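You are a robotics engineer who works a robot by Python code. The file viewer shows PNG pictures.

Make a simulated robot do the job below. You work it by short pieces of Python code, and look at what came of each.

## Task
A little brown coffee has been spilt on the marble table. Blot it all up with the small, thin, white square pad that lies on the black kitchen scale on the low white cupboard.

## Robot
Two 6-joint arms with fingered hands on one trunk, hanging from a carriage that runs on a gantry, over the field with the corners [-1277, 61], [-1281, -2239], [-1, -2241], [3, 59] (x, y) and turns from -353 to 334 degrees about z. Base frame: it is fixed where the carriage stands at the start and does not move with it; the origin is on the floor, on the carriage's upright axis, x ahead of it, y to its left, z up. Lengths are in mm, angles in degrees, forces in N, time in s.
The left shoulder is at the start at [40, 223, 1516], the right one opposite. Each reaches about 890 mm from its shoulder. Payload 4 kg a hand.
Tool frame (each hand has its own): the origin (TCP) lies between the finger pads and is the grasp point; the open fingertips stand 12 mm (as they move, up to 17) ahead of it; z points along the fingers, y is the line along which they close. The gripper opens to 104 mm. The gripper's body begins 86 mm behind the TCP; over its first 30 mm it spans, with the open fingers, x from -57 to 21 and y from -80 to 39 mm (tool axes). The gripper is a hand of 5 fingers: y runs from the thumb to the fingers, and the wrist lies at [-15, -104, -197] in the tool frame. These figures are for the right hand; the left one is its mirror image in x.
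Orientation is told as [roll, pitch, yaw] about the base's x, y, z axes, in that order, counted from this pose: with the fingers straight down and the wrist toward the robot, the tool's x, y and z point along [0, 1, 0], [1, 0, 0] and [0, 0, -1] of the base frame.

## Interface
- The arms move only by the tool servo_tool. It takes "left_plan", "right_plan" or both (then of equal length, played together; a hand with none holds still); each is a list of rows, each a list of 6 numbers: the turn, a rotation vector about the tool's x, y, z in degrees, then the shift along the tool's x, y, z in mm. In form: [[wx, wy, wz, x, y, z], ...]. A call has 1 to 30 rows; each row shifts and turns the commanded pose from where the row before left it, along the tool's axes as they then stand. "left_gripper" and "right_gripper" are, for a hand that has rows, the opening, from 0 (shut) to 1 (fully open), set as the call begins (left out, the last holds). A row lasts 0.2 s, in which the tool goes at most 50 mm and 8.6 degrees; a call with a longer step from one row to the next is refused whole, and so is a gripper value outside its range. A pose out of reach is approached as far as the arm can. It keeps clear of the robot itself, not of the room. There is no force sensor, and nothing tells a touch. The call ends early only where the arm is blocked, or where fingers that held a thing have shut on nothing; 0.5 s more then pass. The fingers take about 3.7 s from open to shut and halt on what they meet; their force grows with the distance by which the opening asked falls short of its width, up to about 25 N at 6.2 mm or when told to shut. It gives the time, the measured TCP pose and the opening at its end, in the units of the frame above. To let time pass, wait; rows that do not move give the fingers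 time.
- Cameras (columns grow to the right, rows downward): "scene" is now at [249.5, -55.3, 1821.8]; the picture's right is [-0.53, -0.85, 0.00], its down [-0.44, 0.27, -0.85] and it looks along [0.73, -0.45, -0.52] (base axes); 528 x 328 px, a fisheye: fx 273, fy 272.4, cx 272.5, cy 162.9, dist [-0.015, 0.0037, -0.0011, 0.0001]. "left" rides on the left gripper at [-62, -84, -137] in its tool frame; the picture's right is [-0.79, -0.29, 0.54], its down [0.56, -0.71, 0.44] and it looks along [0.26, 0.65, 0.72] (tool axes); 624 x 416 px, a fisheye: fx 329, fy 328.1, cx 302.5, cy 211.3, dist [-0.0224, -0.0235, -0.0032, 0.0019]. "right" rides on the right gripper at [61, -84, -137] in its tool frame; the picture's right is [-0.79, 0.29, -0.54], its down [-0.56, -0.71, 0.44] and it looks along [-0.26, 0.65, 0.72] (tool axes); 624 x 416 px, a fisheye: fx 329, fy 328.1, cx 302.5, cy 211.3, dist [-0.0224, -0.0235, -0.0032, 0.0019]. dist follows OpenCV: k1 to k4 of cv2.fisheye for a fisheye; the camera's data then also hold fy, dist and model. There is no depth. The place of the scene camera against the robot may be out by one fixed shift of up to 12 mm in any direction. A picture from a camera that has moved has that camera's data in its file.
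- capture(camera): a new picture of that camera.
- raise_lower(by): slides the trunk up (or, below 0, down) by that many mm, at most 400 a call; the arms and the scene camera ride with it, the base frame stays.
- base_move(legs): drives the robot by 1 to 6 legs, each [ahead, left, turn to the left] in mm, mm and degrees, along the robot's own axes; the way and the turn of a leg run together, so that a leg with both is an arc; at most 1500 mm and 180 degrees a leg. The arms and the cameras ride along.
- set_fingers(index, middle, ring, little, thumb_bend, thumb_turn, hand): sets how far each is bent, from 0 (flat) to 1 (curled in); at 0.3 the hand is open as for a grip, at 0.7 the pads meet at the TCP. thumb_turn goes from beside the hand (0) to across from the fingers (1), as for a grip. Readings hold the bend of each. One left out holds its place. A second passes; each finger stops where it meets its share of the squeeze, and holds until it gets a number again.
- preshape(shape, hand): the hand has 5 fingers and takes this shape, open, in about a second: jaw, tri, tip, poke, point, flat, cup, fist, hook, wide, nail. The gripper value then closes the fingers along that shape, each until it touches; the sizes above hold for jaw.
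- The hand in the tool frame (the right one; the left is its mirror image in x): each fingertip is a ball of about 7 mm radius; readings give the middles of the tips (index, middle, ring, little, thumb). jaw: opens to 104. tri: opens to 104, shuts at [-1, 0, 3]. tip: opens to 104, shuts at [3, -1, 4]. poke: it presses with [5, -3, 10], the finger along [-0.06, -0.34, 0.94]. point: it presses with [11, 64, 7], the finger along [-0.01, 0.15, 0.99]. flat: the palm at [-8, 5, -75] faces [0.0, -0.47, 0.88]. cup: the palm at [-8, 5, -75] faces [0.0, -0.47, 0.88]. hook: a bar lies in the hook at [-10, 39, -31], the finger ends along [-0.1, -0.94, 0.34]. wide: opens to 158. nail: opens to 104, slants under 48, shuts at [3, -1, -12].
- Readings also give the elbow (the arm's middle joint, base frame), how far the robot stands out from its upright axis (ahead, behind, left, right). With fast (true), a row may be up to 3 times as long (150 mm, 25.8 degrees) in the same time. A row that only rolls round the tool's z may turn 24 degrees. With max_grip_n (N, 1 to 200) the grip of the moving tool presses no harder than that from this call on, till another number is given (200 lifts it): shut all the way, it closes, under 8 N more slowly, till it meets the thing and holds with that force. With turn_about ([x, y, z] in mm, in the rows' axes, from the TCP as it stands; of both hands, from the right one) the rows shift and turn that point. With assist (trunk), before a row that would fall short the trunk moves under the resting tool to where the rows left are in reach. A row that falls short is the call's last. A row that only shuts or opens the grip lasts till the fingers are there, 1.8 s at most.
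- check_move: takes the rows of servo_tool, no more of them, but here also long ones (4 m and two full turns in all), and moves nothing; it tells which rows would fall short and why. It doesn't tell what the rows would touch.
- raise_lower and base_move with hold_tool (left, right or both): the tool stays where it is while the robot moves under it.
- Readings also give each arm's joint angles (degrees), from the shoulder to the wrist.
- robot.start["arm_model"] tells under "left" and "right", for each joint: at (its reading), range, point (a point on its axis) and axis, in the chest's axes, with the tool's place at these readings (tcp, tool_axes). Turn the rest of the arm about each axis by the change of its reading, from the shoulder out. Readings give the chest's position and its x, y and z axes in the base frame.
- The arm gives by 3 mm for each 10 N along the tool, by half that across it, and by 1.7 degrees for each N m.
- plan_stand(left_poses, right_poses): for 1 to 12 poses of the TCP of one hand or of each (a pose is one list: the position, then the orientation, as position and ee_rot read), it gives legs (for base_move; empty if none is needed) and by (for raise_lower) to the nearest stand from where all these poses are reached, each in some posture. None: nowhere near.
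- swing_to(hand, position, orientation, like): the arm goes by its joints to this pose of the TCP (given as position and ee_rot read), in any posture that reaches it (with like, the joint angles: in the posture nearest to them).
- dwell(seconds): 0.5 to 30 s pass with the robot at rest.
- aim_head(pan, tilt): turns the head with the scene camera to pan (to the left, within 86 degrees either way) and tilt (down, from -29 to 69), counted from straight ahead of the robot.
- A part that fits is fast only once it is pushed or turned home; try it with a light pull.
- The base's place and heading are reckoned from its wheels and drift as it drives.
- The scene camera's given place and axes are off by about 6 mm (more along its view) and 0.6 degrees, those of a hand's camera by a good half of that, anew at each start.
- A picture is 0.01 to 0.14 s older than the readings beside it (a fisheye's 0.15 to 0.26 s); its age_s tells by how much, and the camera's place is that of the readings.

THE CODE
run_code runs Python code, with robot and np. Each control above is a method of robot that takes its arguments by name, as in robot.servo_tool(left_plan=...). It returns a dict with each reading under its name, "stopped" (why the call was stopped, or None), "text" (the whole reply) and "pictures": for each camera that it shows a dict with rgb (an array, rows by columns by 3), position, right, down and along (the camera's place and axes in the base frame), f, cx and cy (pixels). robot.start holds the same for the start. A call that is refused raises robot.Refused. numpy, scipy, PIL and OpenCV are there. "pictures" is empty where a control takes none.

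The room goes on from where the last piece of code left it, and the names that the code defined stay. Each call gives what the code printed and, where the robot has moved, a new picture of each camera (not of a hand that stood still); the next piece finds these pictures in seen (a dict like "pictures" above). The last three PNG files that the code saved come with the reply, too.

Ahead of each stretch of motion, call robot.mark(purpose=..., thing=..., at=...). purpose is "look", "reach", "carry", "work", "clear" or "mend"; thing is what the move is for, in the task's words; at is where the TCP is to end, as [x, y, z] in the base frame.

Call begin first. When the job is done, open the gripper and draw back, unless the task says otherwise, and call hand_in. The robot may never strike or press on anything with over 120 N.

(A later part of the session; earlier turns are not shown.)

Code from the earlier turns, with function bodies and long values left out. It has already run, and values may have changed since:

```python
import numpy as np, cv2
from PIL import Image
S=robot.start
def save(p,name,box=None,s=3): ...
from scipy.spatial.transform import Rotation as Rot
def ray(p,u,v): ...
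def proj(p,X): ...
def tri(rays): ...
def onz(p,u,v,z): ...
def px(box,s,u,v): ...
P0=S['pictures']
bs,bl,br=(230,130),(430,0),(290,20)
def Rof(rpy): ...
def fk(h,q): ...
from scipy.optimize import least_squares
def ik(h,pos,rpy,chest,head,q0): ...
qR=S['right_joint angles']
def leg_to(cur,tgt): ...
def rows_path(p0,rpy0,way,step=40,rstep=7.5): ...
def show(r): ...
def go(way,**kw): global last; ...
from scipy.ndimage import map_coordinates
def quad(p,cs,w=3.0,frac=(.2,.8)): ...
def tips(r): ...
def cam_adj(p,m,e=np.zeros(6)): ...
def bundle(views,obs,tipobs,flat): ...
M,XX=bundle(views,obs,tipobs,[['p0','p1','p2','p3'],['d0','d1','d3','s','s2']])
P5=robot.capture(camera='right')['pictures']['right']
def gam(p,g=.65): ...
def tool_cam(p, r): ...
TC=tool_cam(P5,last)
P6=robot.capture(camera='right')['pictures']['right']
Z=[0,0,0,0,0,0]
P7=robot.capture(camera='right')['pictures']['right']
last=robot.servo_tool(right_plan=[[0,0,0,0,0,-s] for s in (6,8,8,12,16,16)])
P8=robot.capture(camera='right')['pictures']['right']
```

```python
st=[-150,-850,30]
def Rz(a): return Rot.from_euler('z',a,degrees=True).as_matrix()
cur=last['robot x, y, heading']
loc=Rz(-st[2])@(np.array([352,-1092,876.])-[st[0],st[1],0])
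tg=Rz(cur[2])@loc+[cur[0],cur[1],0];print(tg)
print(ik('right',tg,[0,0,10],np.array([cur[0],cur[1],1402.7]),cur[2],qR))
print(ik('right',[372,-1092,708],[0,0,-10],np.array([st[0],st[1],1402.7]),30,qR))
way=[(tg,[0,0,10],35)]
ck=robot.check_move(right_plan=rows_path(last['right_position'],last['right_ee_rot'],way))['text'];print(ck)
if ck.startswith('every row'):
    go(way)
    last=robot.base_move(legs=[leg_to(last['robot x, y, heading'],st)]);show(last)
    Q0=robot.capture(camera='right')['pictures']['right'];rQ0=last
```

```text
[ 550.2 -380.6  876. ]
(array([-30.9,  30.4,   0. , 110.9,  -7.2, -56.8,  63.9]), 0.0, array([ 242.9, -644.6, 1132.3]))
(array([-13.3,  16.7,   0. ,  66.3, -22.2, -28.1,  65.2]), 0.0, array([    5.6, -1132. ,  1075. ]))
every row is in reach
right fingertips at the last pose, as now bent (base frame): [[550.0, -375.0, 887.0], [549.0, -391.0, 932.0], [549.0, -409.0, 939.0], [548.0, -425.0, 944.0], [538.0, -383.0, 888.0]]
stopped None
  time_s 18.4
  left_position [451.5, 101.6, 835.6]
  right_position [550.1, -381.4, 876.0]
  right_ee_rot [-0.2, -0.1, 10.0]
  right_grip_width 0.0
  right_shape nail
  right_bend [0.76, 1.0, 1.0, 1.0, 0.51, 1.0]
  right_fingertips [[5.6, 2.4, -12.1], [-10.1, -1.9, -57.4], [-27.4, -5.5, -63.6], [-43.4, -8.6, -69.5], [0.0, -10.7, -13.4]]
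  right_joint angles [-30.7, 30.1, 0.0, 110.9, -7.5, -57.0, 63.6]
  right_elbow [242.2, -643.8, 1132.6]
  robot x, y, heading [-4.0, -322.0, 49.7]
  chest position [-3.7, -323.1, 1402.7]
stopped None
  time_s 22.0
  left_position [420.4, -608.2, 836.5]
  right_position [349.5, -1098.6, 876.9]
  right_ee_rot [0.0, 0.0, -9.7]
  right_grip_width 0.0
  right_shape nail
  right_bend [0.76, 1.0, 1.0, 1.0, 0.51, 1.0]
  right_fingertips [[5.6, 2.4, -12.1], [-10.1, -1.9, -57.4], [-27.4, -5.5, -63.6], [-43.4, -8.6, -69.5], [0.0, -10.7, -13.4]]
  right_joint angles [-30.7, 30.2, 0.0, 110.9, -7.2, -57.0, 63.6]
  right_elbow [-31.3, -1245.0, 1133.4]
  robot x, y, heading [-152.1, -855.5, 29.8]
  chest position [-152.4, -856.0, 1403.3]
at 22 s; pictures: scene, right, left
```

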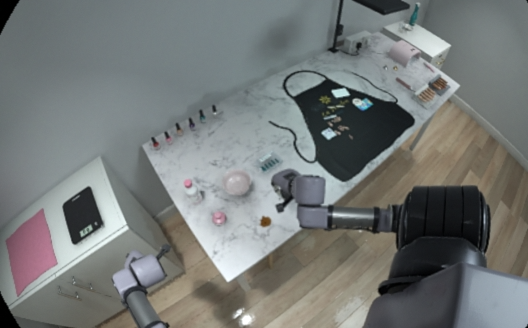

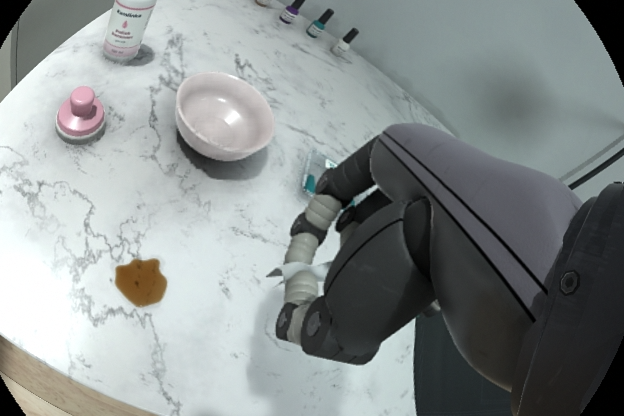

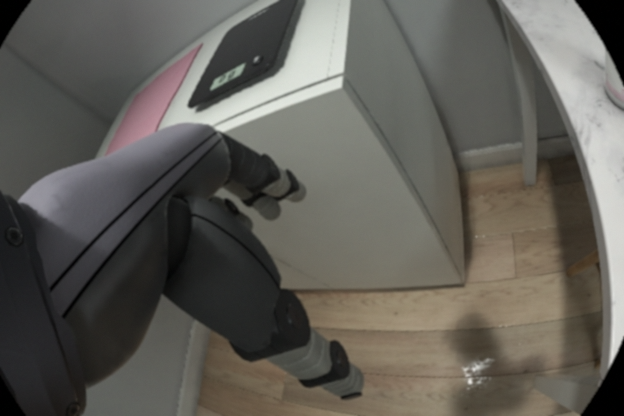

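```python
SC0=seen['scene']
def brown(p,box=None,th=25):
    im=p['rgb'].astype(float);d=im[...,0]-im[...,2]
    m=((d>th)&(im[...,1]-im[...,2]>th*.35)).astype(np.uint8)
    if box:
        k=np.zeros_like(m);k[box[1]:box[3],box[0]:box[2]]=1;m*=k
    return m
def cen(m): v,u=np.nonzero(m);return u.mean(),v.mean()
c0=cen(brown(Q0,(100,240,190,320)));cs=cen(brown(SC0,(255,210,277,232)));cr=cen(brown(P0['right'],(485,385,505,412)))
print(c0,cs,cr)
print(tri([ray(cam_adj(Q0,M),*c0),ray(cam_adj(P0['right'],M),*cr)]),tri([ray(cam_adj(Q0,M),*c0),ray(SC0,*cs)]),tri([ray(cam_adj(Q0,M),*c0),ray(P0['scene'],*px(bs,5,1006,761))]))
def ortho(p,z,cx,cy,half=60,s=8,grid=True,adj=True):
    n=int(2*half*s);a=(np.arange(n)+.5)/s-half
    Yg,Xg=np.meshgrid(cy-a,cx-a)
    uv=proj(cam_adj(p,M) if adj else p,np.stack([Xg,Yg,np.full_like(Xg,z)],-1).reshape(-1,3)).reshape(n,n,2).astype(np.float32)
    im=cv2.remap(p['rgb'],uv[...,0],uv[...,1],cv2.INTER_CUBIC)
    if grid:
        for k in range(int((cx-half)//10+1)*10,int(cx+half),10):
            v=int((cx+half-k)*s);cv2.line(im,(0,v),(25,v),(0,0,255),1);cv2.putText(im,str(k),(27,v+4),0,.45,(0,0,255))
            for j in range(int((cy-half)//10+1)*10,int(cy+half),10): cv2.circle(im,(int((cy+half-j)*s),v),1,(0,0,255),-1)
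        for k in range(int((cy-half)//10+1)*10,int(cy+half),10):
            u=int((cy+half-k)*s);cv2.line(im,(u,0),(u,20),(0,0,255),1);cv2.putText(im,str(k),(u-25,34),0,.4,(0,0,255))
    return im
cc=onz(cam_adj(Q0,M),*c0,735);print(cc)
Image.fromarray(ortho(Q0,735,cc[0],cc[1])).save('a.png')
save(Q0,'b.png',(240,210,360,340),8)
```

```text
(np.float64(140.83236074270556), np.float64(281.49655172413793)) (np.float64(265.20238095238096), np.float64(221.3452380952381)) (np.float64(495.05128205128204), np.float64(397.7692307692308))
(array([  351.7, -1028.2,   743.3]), [1.4, 1.4]) (array([  335.4, -1025.2,   827.8]), [6.1, 6.1]) (array([  358.1, -1029.8,   768.4]), [11.8, 11.8])
[  355.4 -1028.2   735. ]
at 22 s; pictures: a.png, b.png
```

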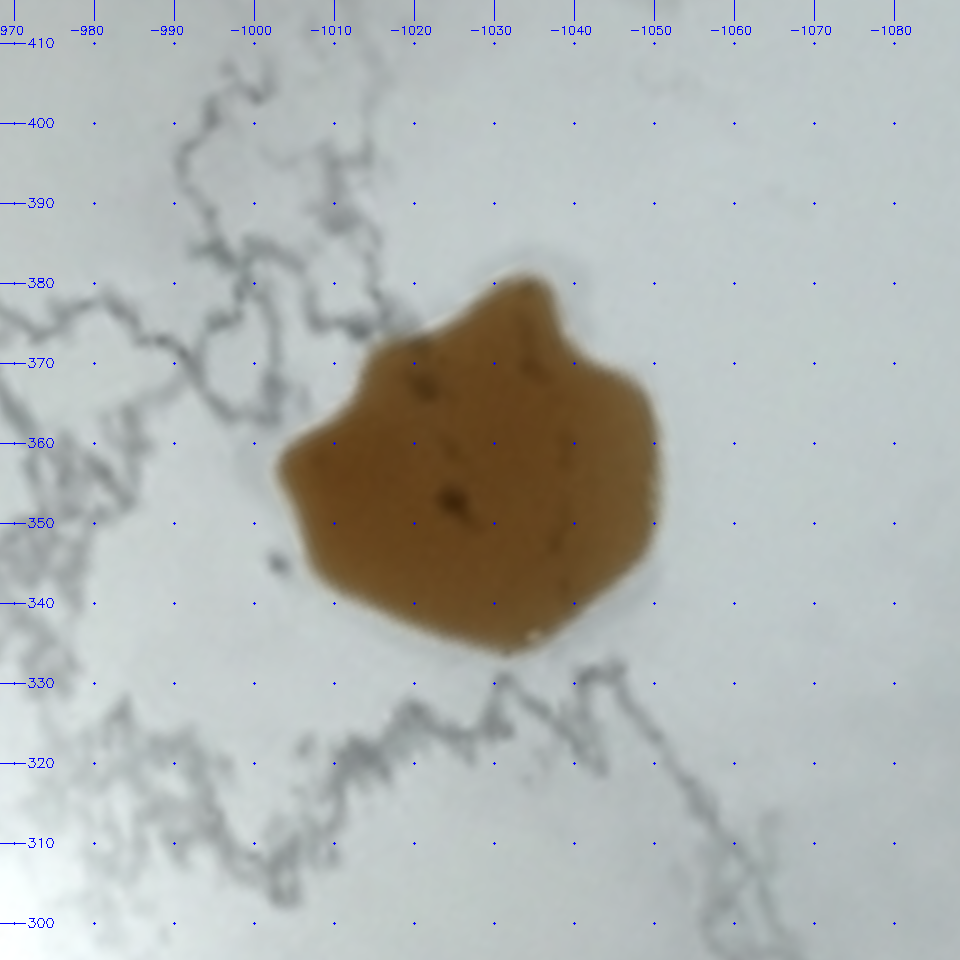

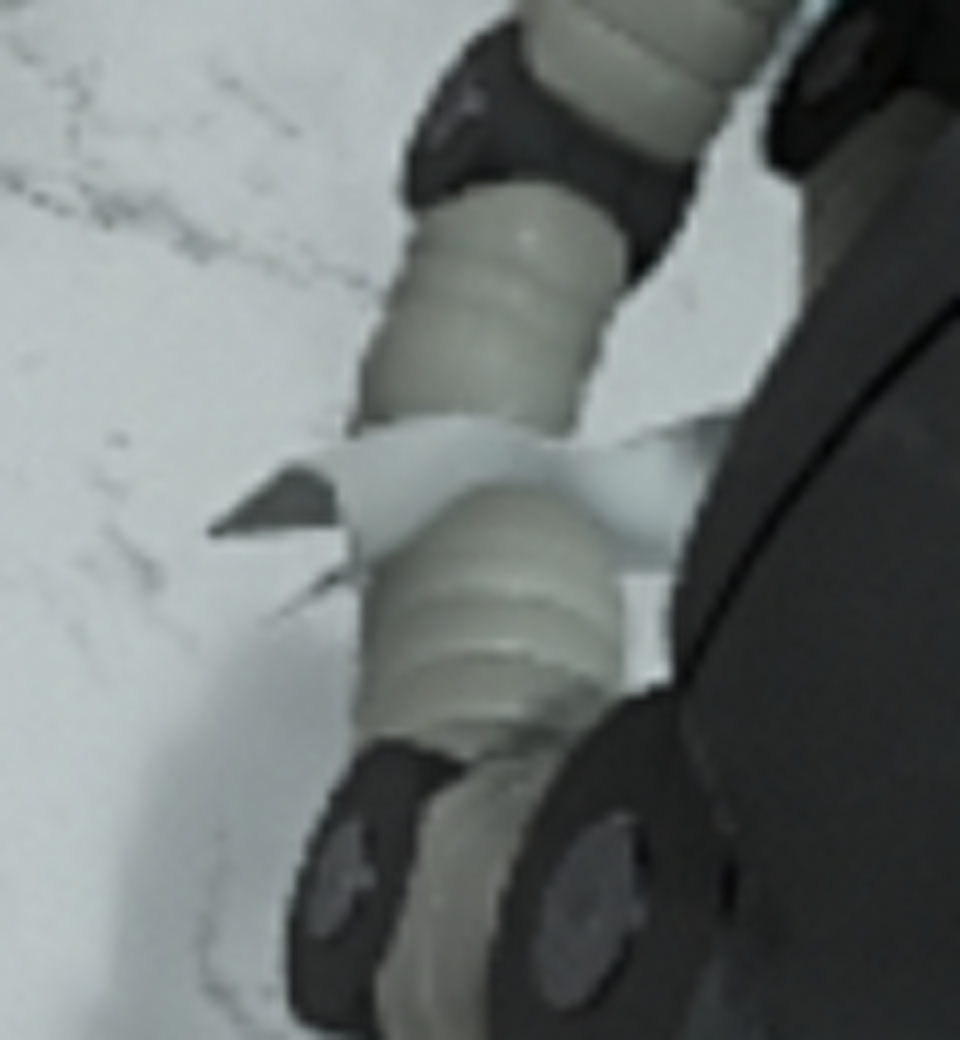

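```python
robot.mark(purpose="carry",thing="white pad to the coffee spill",at=[350,-1032,795])
go([([350,-1032,795],[0,0,-10],25)])
Q1=robot.capture(camera='right')['pictures']['right'];rQ1=last;print(Q1['position'])
save(Q1,'b.png',(180,210,360,380),6)
```

```text
stopped None
  time_s 23.4
  left_position [420.4, -608.4, 836.5]
  right_position [348.7, -1030.5, 794.8]
  right_ee_rot [-0.1, 0.0, -9.7]
  right_grip_width 0.0
  right_shape nail
  right_bend [0.76, 1.0, 1.0, 1.0, 0.51, 1.0]
  right_fingertips [[5.6, 2.4, -12.1], [-10.1, -1.9, -57.4], [-27.4, -5.5, -63.6], [-43.4, -8.6, -69.5], [0.0, -10.7, -13.4]]
  right_joint angles [-19.0, 11.2, 0.0, 93.2, -20.2, -48.8, 55.8]
  right_elbow [-45.1, -1130.2, 1073.3]
  robot x, y, heading [-152.3, -855.8, 29.8]
  chest position [-152.5, -856.2, 1403.3]
[ 276.1 -955.9  931.1]
at 23 s; pictures: scene, right, b.png
```

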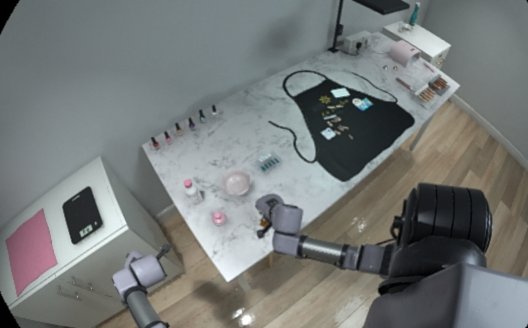

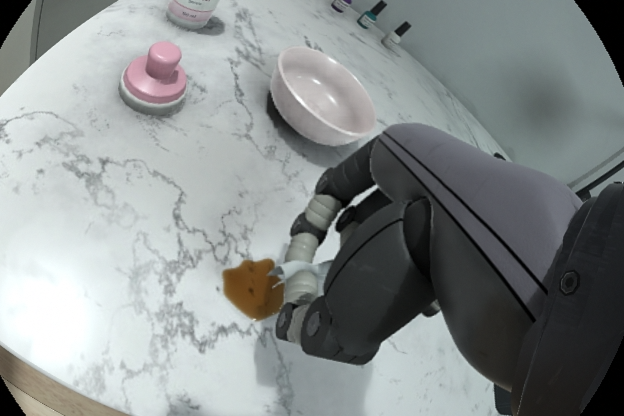

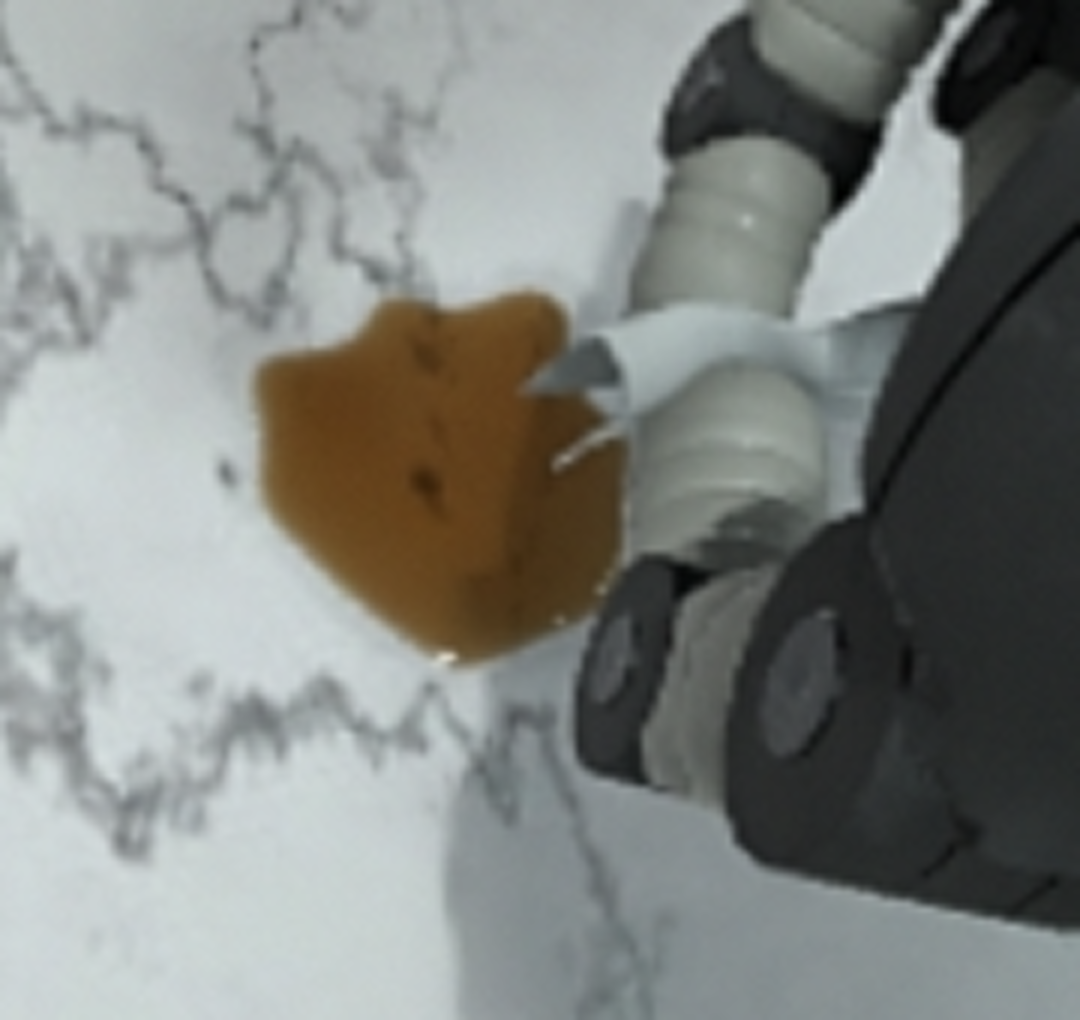

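```python
def hp(im):
    g=cv2.cvtColor(im,cv2.COLOR_RGB2GRAY).astype(np.float32);return cv2.GaussianBlur(g,(0,0),1.2)-cv2.GaussianBlur(g,(0,0),9)
handmask=np.zeros((416,624),np.uint8)
cv2.fillPoly(handmask,[np.array([(262,350),(262,255),(285,200),(315,160),(385,112),(520,150),(624,170),(624,416),(480,416),(430,330),(370,375)])],1)
def match(pa,pb,z,cx=380,cy=-1000,half=120,s=3,w=24,sr=30):
    A=hp(ortho(pa,z,cx,cy,half,s,False));B=hp(ortho(pb,z,cx,cy,half,s,False));out=[]
    W=lambda u,v:np.array([cx+half-(v+.5)/s,cy+half-(u+.5)/s,z])
    for v in range(w+sr,A.shape[0]-w-sr,24):
        for u in range(w+sr,A.shape[1]-w-sr,24):
            t=A[v-w:v+w+1,u-w:u+w+1]
            if t.std()<3:continue
            ok=True
            for p in(pa,pb):
                for du,dv in[(-w,-w),(w,w),(-w,w),(w,-w)]:
                    a=proj(cam_adj(p,M),W(u+du,v+dv))
                    if not(5<a[0]<619 and 5<a[1]<411) or handmask[int(a[1]),int(a[0])]:ok=False
            if not ok:continue
            c=cv2.matchTemplate(B[v-w-sr:v+w+sr+1,u-w-sr:u+w+sr+1],t,cv2.TM_CCOEFF_NORMED)
            _,mx,_,(i,j)=cv2.minMaxLoc(c)
            if mx<.8 or min(i,j)<1 or max(i,j)>=2*sr:continue
            di=.5*(c[j,i-1]-c[j,i+1])/(c[j,i-1]-2*c[j,i]+c[j,i+1]);dj=.5*(c[j-1,i]-c[j+1,i])/(c[j-1,i]-2*c[j,i]+c[j+1,i])
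            out.append((proj(cam_adj(pa,M),W(u,v)),proj(cam_adj(pb,M),W(u+i+di-sr,v+j+dj-sr))))
    return out
mm=match(Q0,Q1,745);print(len(mm))
R_=[tri([ray(cam_adj(Q0,M),*a),ray(cam_adj(Q1,M),*b)]) for a,b in mm]
X=np.array([r[0] for r in R_]);print(np.percentile(X[:,2],[10,50,90]),np.median([r[1][0] for r in R_]))
co=np.linalg.lstsq(np.c_[X[:,0]-350,X[:,1]+1028,np.ones(len(X))],X[:,2],rcond=None)[0];print(co.tolist())
ZT=co[2]
Image.fromarray(np.hstack([ortho(Q0,ZT,350,-1028,45),ortho(Q1,ZT,350,-1028,45)])).save('a.png')
```

```text
253
[751.7 752.7 754.5] 0.1
[0.006804460745835223, 0.04656705501567515, 750.7764324886161]
at 23 s; pictures: a.png
```

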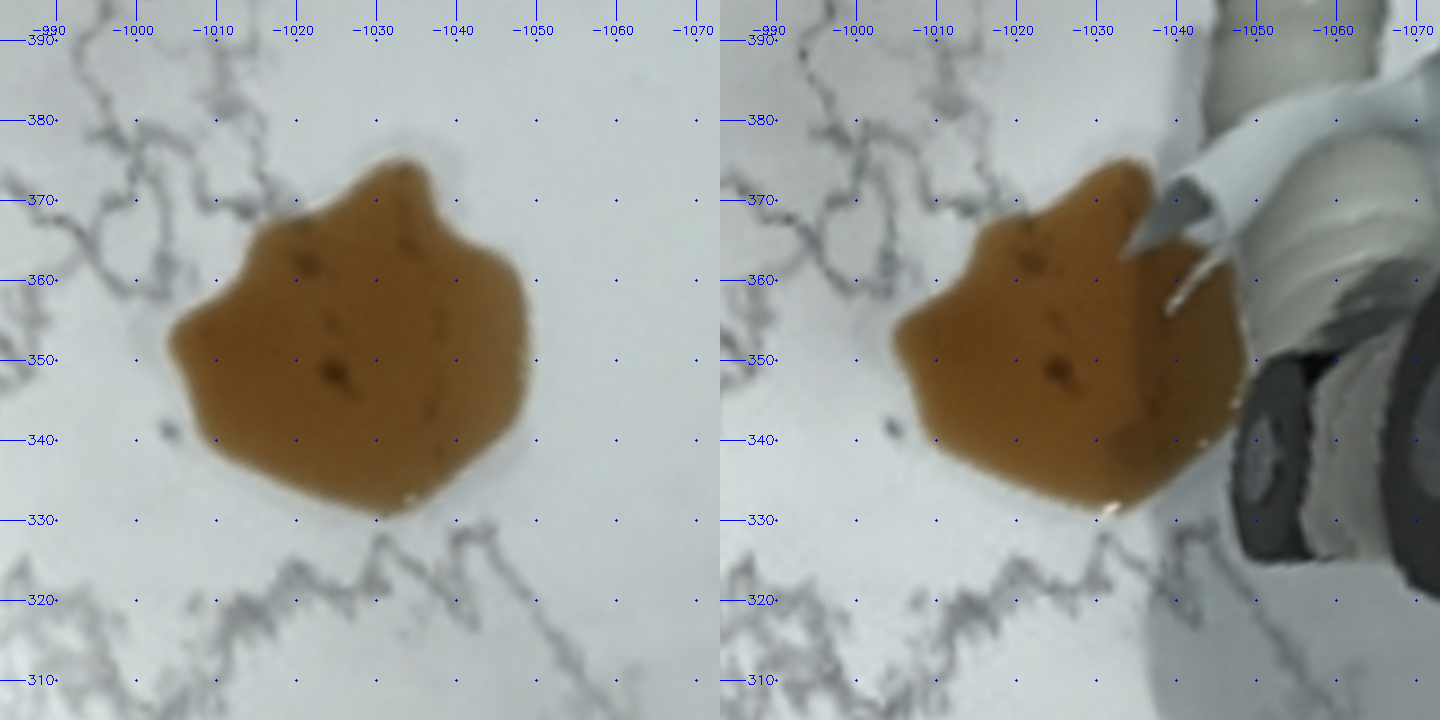

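```python
robot.mark(purpose="work",thing="blot the coffee spill with the white pad",at=[354.5,-1031.5,749])
go([([354.5,-1031.5,762],[0,0,-10],14),([354.5,-1031.5,749.5],[0,0,-10],4.5)])
def look(name='b.png'):
    p=robot.capture(camera='right')['pictures']['right'];save(p,name,(200,190,380,360),6);return p
Q2=look();print(Q2['position'])
```

```text
stopped None
  time_s 25.0
  left_position [420.4, -608.4, 836.5]
  right_position [355.4, -1033.2, 749.6]
  right_ee_rot [0.0, 0.1, -10.1]
  right_grip_width 0.0
  right_shape nail
  right_bend [0.76, 1.0, 1.0, 1.0, 0.51, 1.0]
  right_fingertips [[5.6, 2.4, -12.1], [-10.1, -1.9, -57.4], [-27.4, -5.5, -63.6], [-43.4, -8.6, -69.5], [0.0, -10.7, -13.4]]
  right_joint angles [-15.1, 10.4, 0.0, 80.6, -24.0, -40.6, 60.1]
  right_elbow [-28.6, -1112.8, 1070.2]
  robot x, y, heading [-152.3, -855.8, 29.8]
  chest position [-152.4, -856.2, 1403.3]
[ 283.7 -957.6  885.4]
at 25 s; pictures: scene, right, b.png
```

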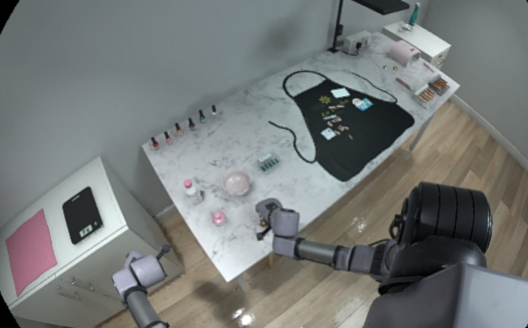

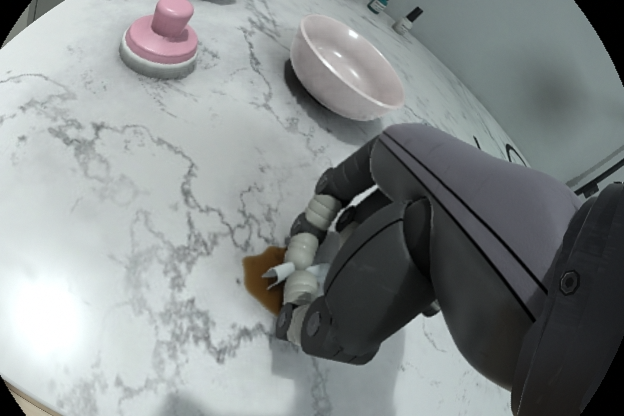

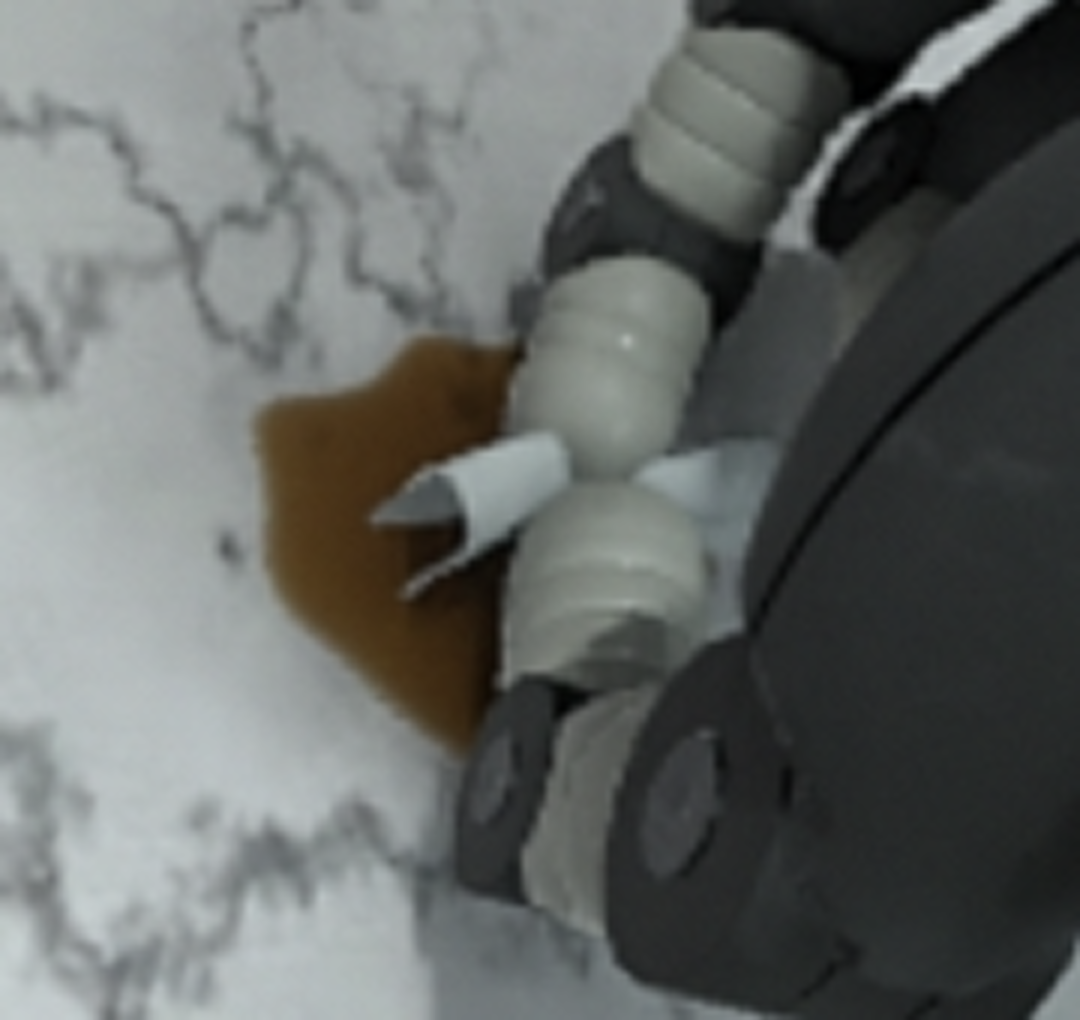

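```python
last=robot.servo_tool(right_plan=[[0,0,0,0,0,1.5],[0,0,0,0,0,1]]+[Z]*8);show(last)
Q3=look();print(Q3['position'])
```

```text
stopped None
  time_s 27.1
  left_position [420.4, -608.4, 836.5]
  right_position [353.9, -1033.4, 746.4]
  right_ee_rot [0.0, 0.0, -10.2]
  right_grip_width 0.0
  right_shape nail
  right_bend [0.76, 1.0, 1.0, 1.0, 0.51, 1.0]
  right_fingertips [[5.6, 2.4, -12.1], [-10.1, -1.9, -57.4], [-27.4, -5.5, -63.6], [-43.4, -8.6, -69.5], [0.0, -10.7, -13.4]]
  right_joint angles [-15.0, 10.3, 0.0, 80.0, -24.3, -40.2, 60.4]
  right_elbow [-26.7, -1110.0, 1067.5]
  robot x, y, heading [-152.3, -855.8, 29.8]
  chest position [-152.5, -856.2, 1403.3]
[ 282.8 -957.1  884.3]
at 27 s; pictures: scene, b.png
```

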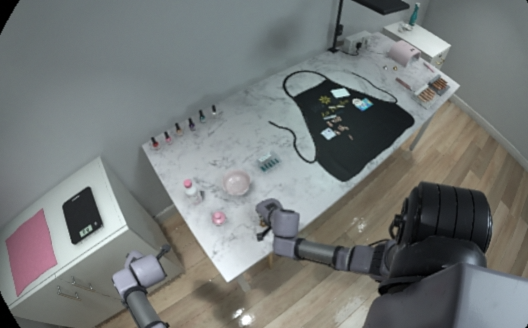

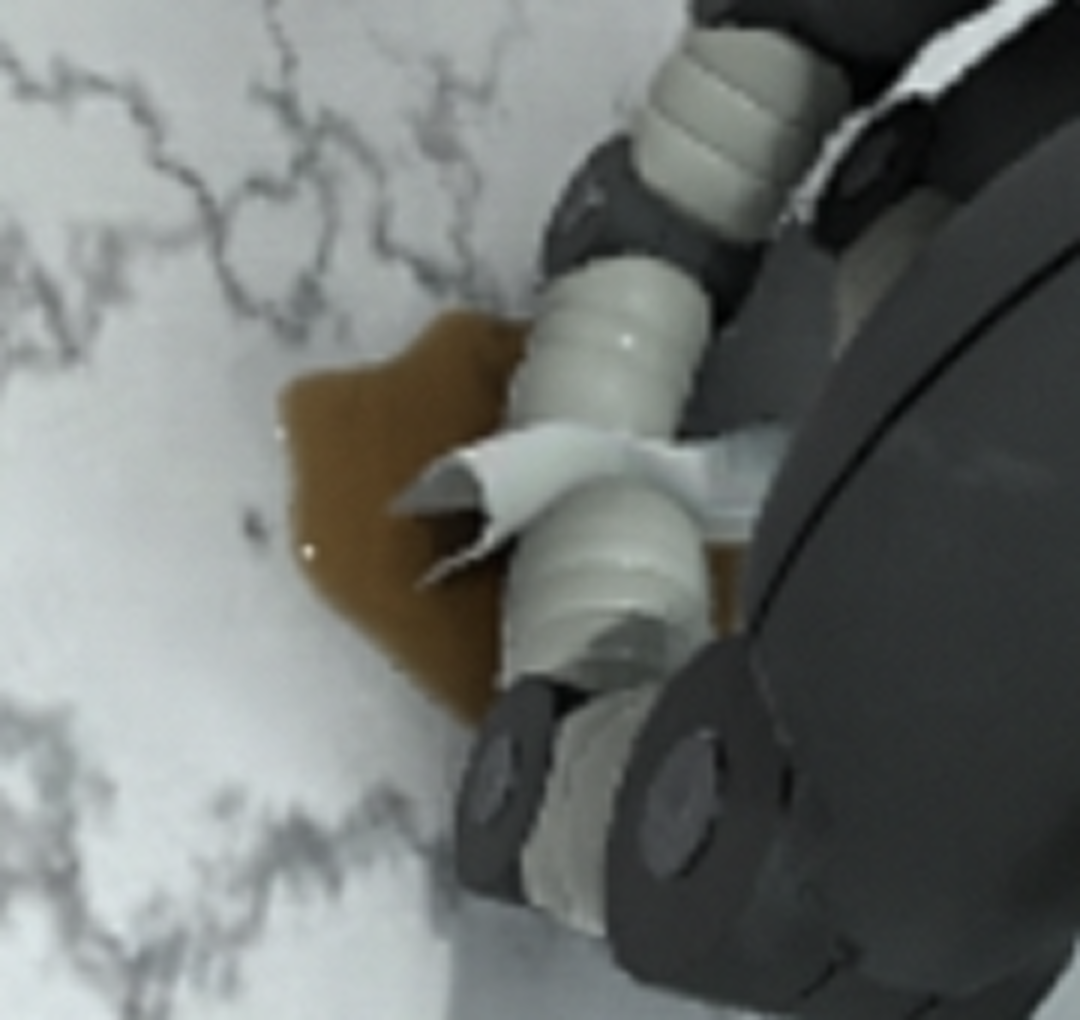

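```python
last=robot.servo_tool(right_plan=[[0,0,0,0,0,1],[0,0,0,0,0,1]]+[Z]*8);show(last)
Q4=look();print(Q4['position'])
def locate(p,ref=None):
    ref=Q1 if ref is None else ref
    mm=match(ref,p,ZT,cx=380,cy=-990,half=110)
    Xw=np.array([onz(cam_adj(ref,M),*a,ZT) for a,b in mm]);uv=np.array([b for a,b in mm])
    r=least_squares(lambda e:np.r_[(proj(cam_adj(p,M,e),Xw)-uv).ravel(),e[:3]/.3,e[3:]/3],np.zeros(6),loss='soft_l1')
    return cam_adj(p,M,r.x),r.x,len(mm)
for p in(Q1,Q2,Q3,Q4):
    c,e,n=locate(p);print(c['position'],e.round(2).tolist(),n)
```

```text
stopped None
  time_s 29.2
  left_position [420.4, -608.4, 836.5]
  right_position [355.4, -1033.6, 745.4]
  right_ee_rot [0.0, 0.0, -10.2]
  right_grip_width 0.0
  right_shape nail
  right_bend [0.76, 1.0, 1.0, 1.0, 0.51, 1.0]
  right_fingertips [[5.6, 2.4, -12.1], [-10.1, -1.9, -57.4], [-27.4, -5.5, -63.6], [-43.4, -8.6, -69.5], [0.0, -10.7, -13.4]]
  right_joint angles [-14.9, 10.3, 0.0, 79.5, -24.5, -39.8, 60.6]
  right_elbow [-26.5, -1111.3, 1066.8]
  robot x, y, heading [-152.3, -855.8, 29.8]
  chest position [-152.4, -856.2, 1403.3]
[ 283.9 -958.   881.9]
[ 276.2 -958.2  931.3] [0.0, -0.0, -0.0, 0.02, -0.01, -0.04] 257
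[ 284.7 -959.3  889.9] [-0.34, 0.23, -0.12, 0.89, 0.63, 4.29] 214
[ 284.4 -959.6  884.2] [-0.27, 0.16, -0.03, 1.48, -0.17, -0.36] 209
[ 284.4 -959.8  882.6] [-0.31, 0.17, -0.09, 0.39, 0.49, 0.52] 211
at 29 s; pictures: scene, b.png
```

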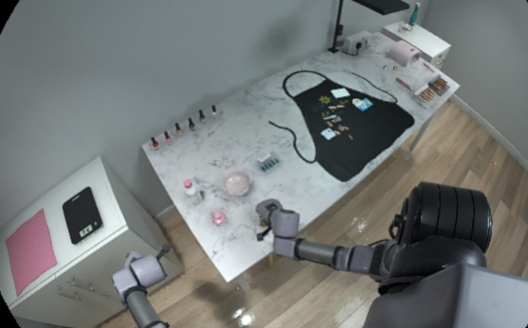

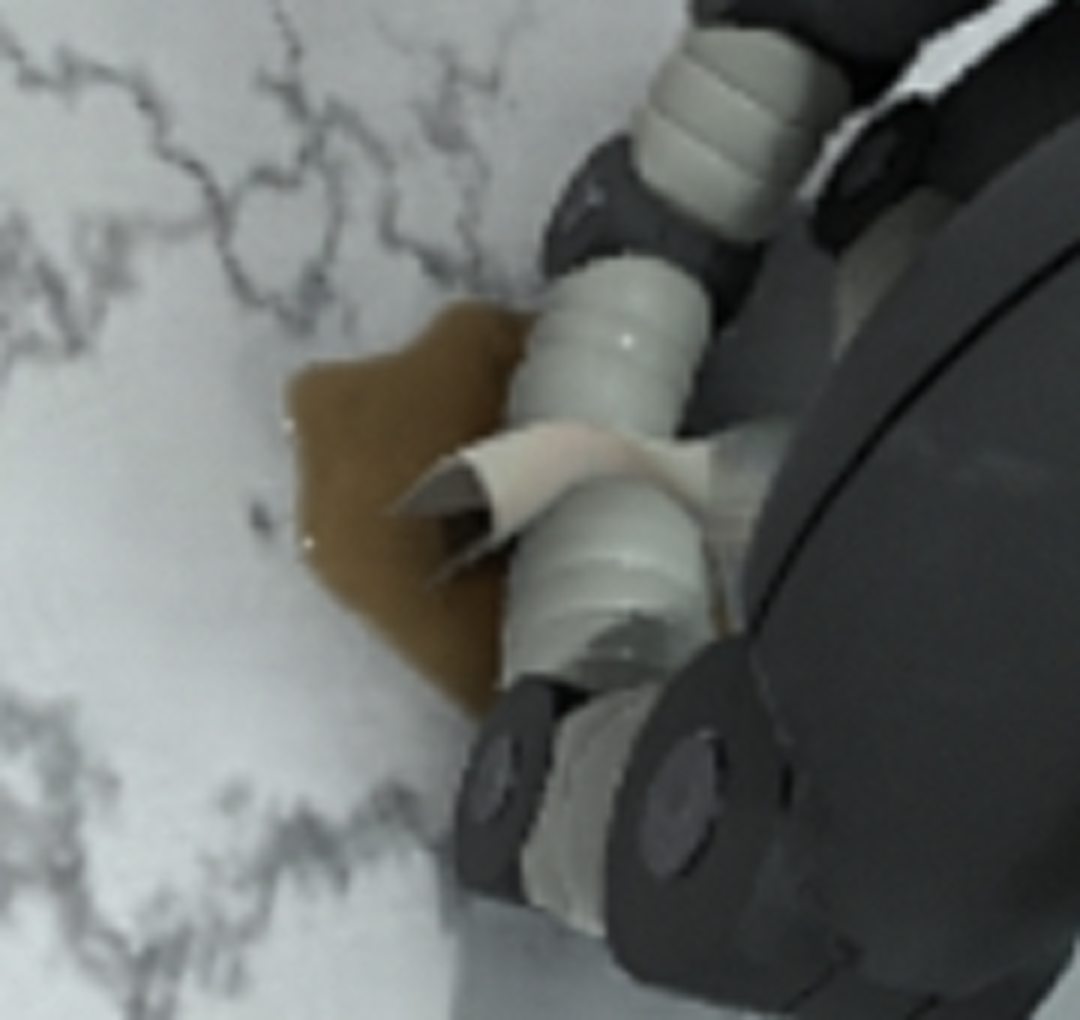

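```python
last=robot.dwell(seconds=6);show(last)
Q5=look()
```

```text
stopped None
  time_s 35.2
  left_position [420.5, -608.4, 836.6]
  right_position [355.4, -1033.6, 745.5]
  right_ee_rot [0.0, 0.0, -10.2]
  right_grip_width 0.0
  right_shape nail
  right_bend [0.76, 1.0, 1.0, 1.0, 0.51, 1.0]
  right_fingertips [[5.6, 2.4, -12.1], [-10.1, -1.9, -57.4], [-27.4, -5.5, -63.6], [-43.4, -8.6, -69.5], [0.0, -10.7, -13.4]]
  right_joint angles [-14.9, 10.3, 0.0, 79.5, -24.5, -39.8, 60.6]
  right_elbow [-26.5, -1111.3, 1066.8]
  robot x, y, heading [-152.3, -855.8, 29.8]
  chest position [-152.4, -856.2, 1403.3]
at 35 s; pictures: scene, b.png
```

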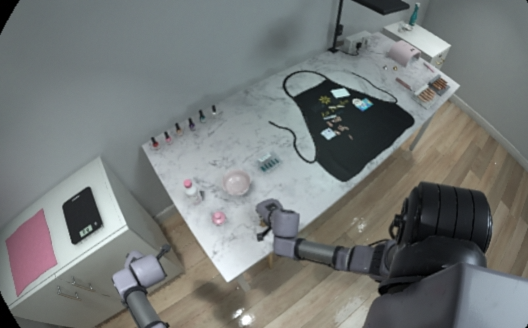

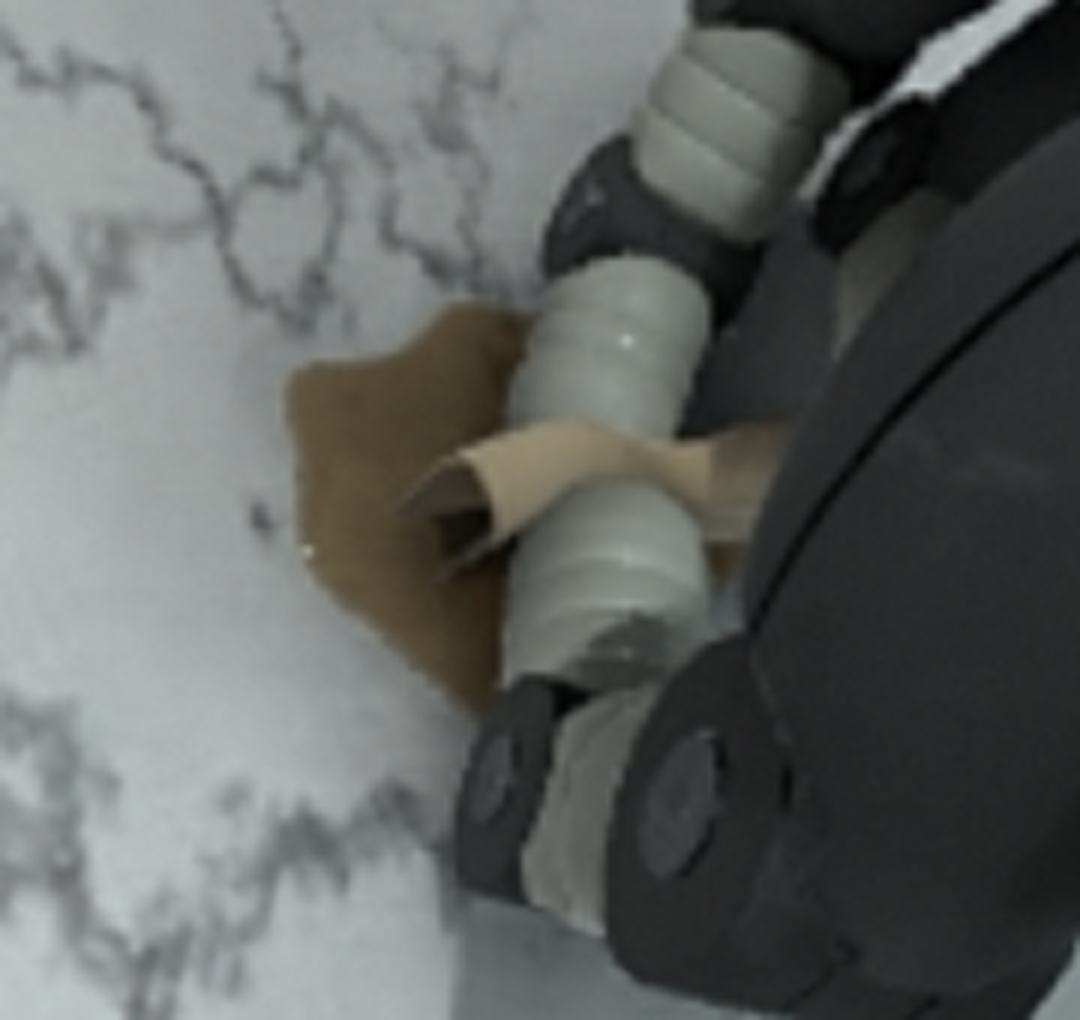

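```python
Rt=Rof([0,0,-10.1])
def rel(dx,dy,dz): return [0,0,0,*map(float,Rt.T@np.array([dx,dy,dz]))]
cmd=np.array([355.,-1033.4,745.])
def dab_rows(dx,dy,hold=10,up=4,dz=0):
    return [rel(dx*.1,dy*.1,up),rel(dx*.8,dy*.8,0),rel(dx*.1,dy*.1,-up*.65),rel(0,0,-up*.35+dz)]+[Z]*hold
robot.mark(purpose="work",thing="blot the coffee spill with the white pad",at=[346,-1043,745])
last=robot.servo_tool(right_plan=dab_rows(-9,-10,14));cmd+=[-9,-10,0];show(last)
Q6=look()
def omap(p):
    c,e,n=locate(p);print('cam',c['position'],n);return ortho(c,ZT,352,-1028,45,8,True,False)
Image.fromarray(np.hstack([omap(Q5),omap(Q6)])).save('a.png')
```

```text
stopped None
  time_s 38.9
  left_position [420.5, -608.4, 836.6]
  right_position [345.3, -1043.2, 746.0]
  right_ee_rot [0.0, 0.0, -10.2]
  right_grip_width 0.0
  right_shape nail
  right_bend [0.76, 1.0, 1.0, 1.0, 0.51, 1.0]
  right_fingertips [[5.6, 2.4, -12.1], [-10.1, -1.9, -57.4], [-27.4, -5.5, -63.6], [-43.4, -8.6, -69.5], [0.0, -10.7, -13.4]]
  right_joint angles [-16.8, 11.0, 0.0, 80.7, -24.3, -39.3, 61.4]
  right_elbow [-32.7, -1120.4, 1073.8]
  robot x, y, heading [-152.3, -855.8, 29.8]
  chest position [-152.4, -856.2, 1403.3]
cam [ 284.4 -959.8  882.7] 211
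cam [ 275.6 -969.4  882.4] 221
at 39 s; pictures: scene, right, b.png, a.png
```

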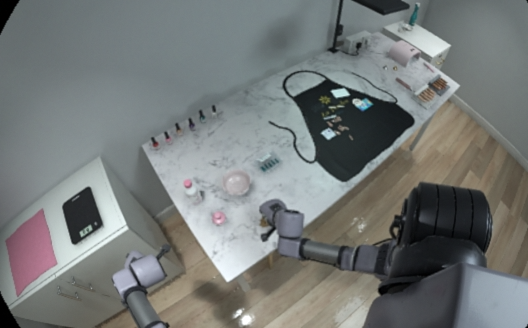

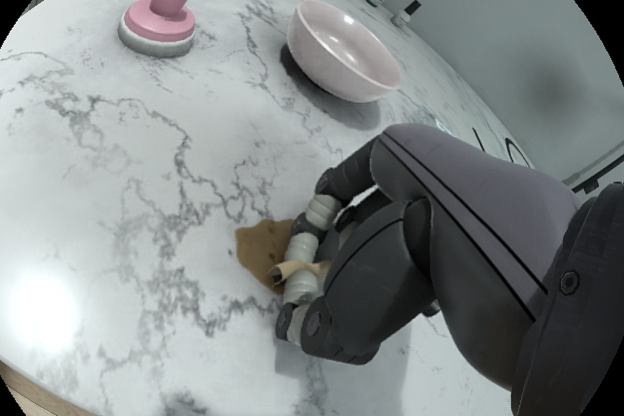

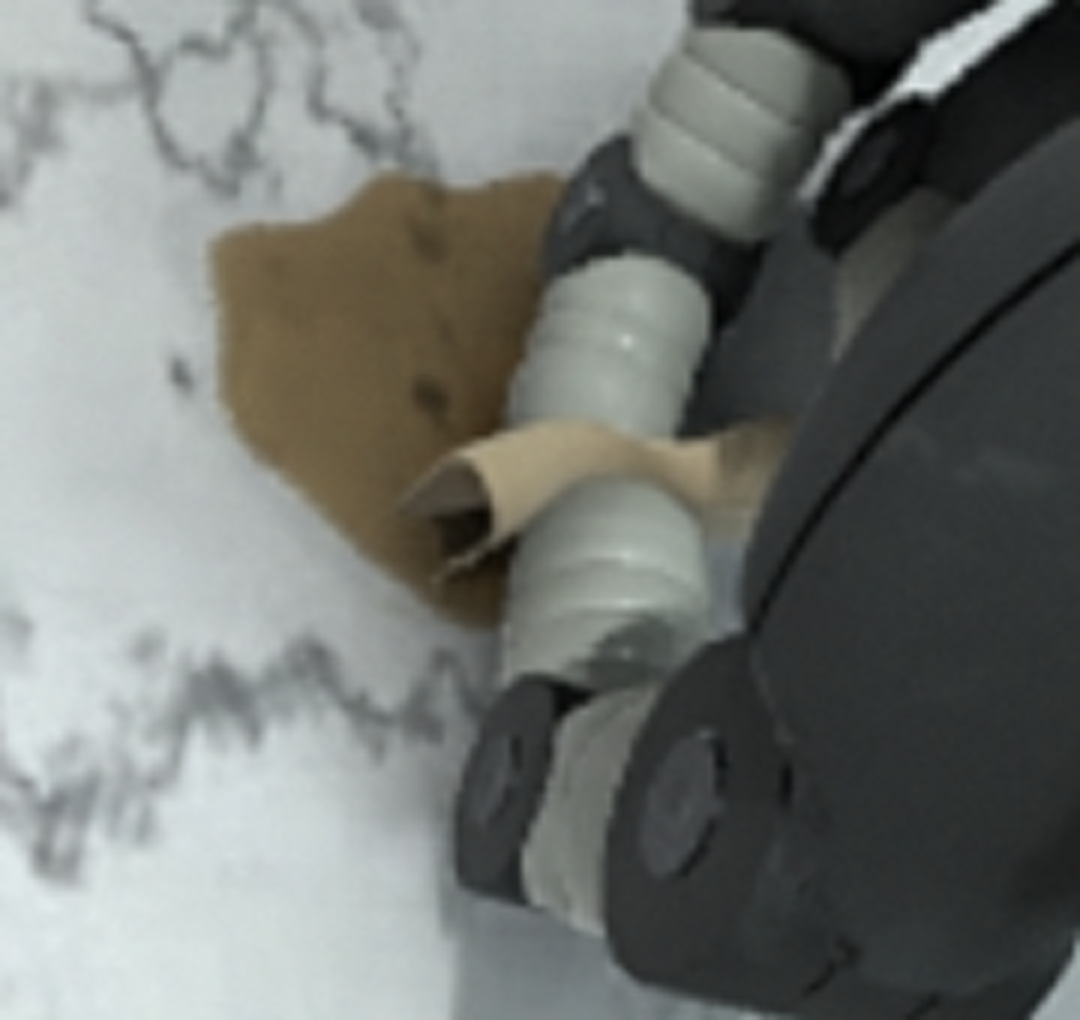

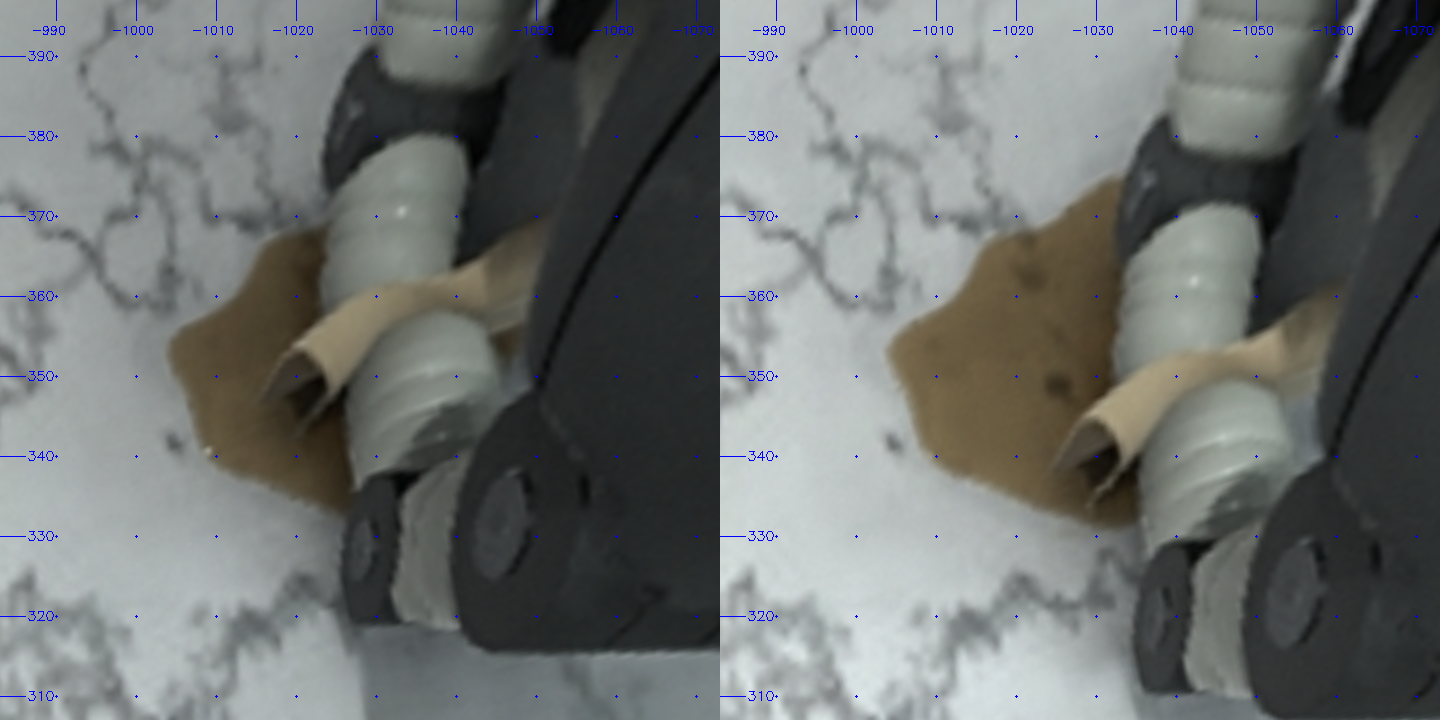

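```python
def col(c,x,y,r=2):
    g=np.array([[x+a,y+b,ZT] for a in np.linspace(-r,r,9) for b in np.linspace(-r,r,9)]);uv=proj(c,g)
    return np.array([map_coordinates(c['rgb'][...,k].astype(float),[uv[:,1],uv[:,0]],order=1).mean() for k in range(3)])
def dens(p,x=352,y=-1010):
    c,e,n=locate(p);a=col(c,x,y);b=col(c,349,-999)
    return a.round(),b.round(),(-np.log(a/b)).round(2).tolist(),'pad',p['rgb'][266:270,284:288].reshape(-1,3).mean(0).round()
for n,p in zip('0123456',(Q0,Q1,Q2,Q3,Q4,Q5,Q6)): print(n,*dens(p))
```

```text
0 [101.  68.  29.] [195. 202. 203.] [0.66, 1.1, 1.93] pad [153. 164. 163.]
1 [97. 65. 28.] [185. 192. 193.] [0.65, 1.08, 1.93] pad [171. 183. 182.]
2 [76. 54. 26.] [156. 161. 160.] [0.72, 1.09, 1.8] pad [158. 169. 168.]
3 [87. 67. 38.] [171. 177. 176.] [0.68, 0.97, 1.53] pad [172. 183. 179.]
4 [86. 70. 45.] [163. 169. 168.] [0.65, 0.87, 1.31] pad [162. 163. 147.]
5 [83. 72. 52.] [150. 155. 155.] [0.59, 0.76, 1.09] pad [143. 133. 108.]
6 [106.  92.  66.] [187. 193. 192.] [0.57, 0.74, 1.07] pad [165. 154. 125.]
at 39 s; pictures: none, as the robot has not moved
```

```python
OFF=np.array([-3.7,3.4])
def slide(pts,step=2.5):
    global cmd
    rows=[]
    for p in pts:
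        d=np.array(p)-OFF-cmd[:2];n=int(np.ceil(np.linalg.norm(d)/step))
        rows+=[rel(*(d/n),0)]*n;cmd[:2]+=d
    return rows
rows=[rel(0,0,-1)]+slide([(342,-1022),(352,-1018),(361,-1028),(360,-1040),(351,-1042)],2.7)+[Z];cmd[2]-=1
print(len(rows),cmd)
robot.mark(purpose="work",thing="blot the coffee spill with the white pad",at=cmd.tolist())
last=robot.servo_tool(right_plan=rows);show(last)
Q7=look();print(dens(Q7))
Image.fromarray(np.hstack([omap(Q6),omap(Q7)])).save('a.png')
```

```text
27 [  354.7 -1045.4   744. ]
stopped None
  time_s 44.4
  left_position [420.8, -608.4, 836.7]
  right_position [355.4, -1044.6, 745.2]
  right_ee_rot [0.0, 0.0, -10.1]
  right_grip_width 0.0
  right_shape nail
  right_bend [0.77, 1.0, 1.0, 1.0, 0.51, 1.0]
  right_fingertips [[5.6, 2.4, -12.1], [-10.1, -1.9, -57.4], [-27.4, -5.5, -63.6], [-43.4, -8.6, -69.5], [0.7, -10.8, -14.0]]
  right_joint angles [-15.6, 11.7, 0.0, 79.5, -23.4, -39.1, 60.9]
  right_elbow [-26.1, -1119.5, 1071.2]
  robot x, y, heading [-152.3, -855.8, 29.8]
  chest position [-152.2, -856.2, 1403.3]
(array([101.,  88.,  64.]), array([175., 180., 180.]), [0.55, 0.71, 1.03], 'pad', array([151., 141., 114.]))
cam [ 275.6 -969.4  882.4] 221
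cam [ 286.1 -971.5  881.8] 226
at 44 s; pictures: scene, right, b.png, a.png
```

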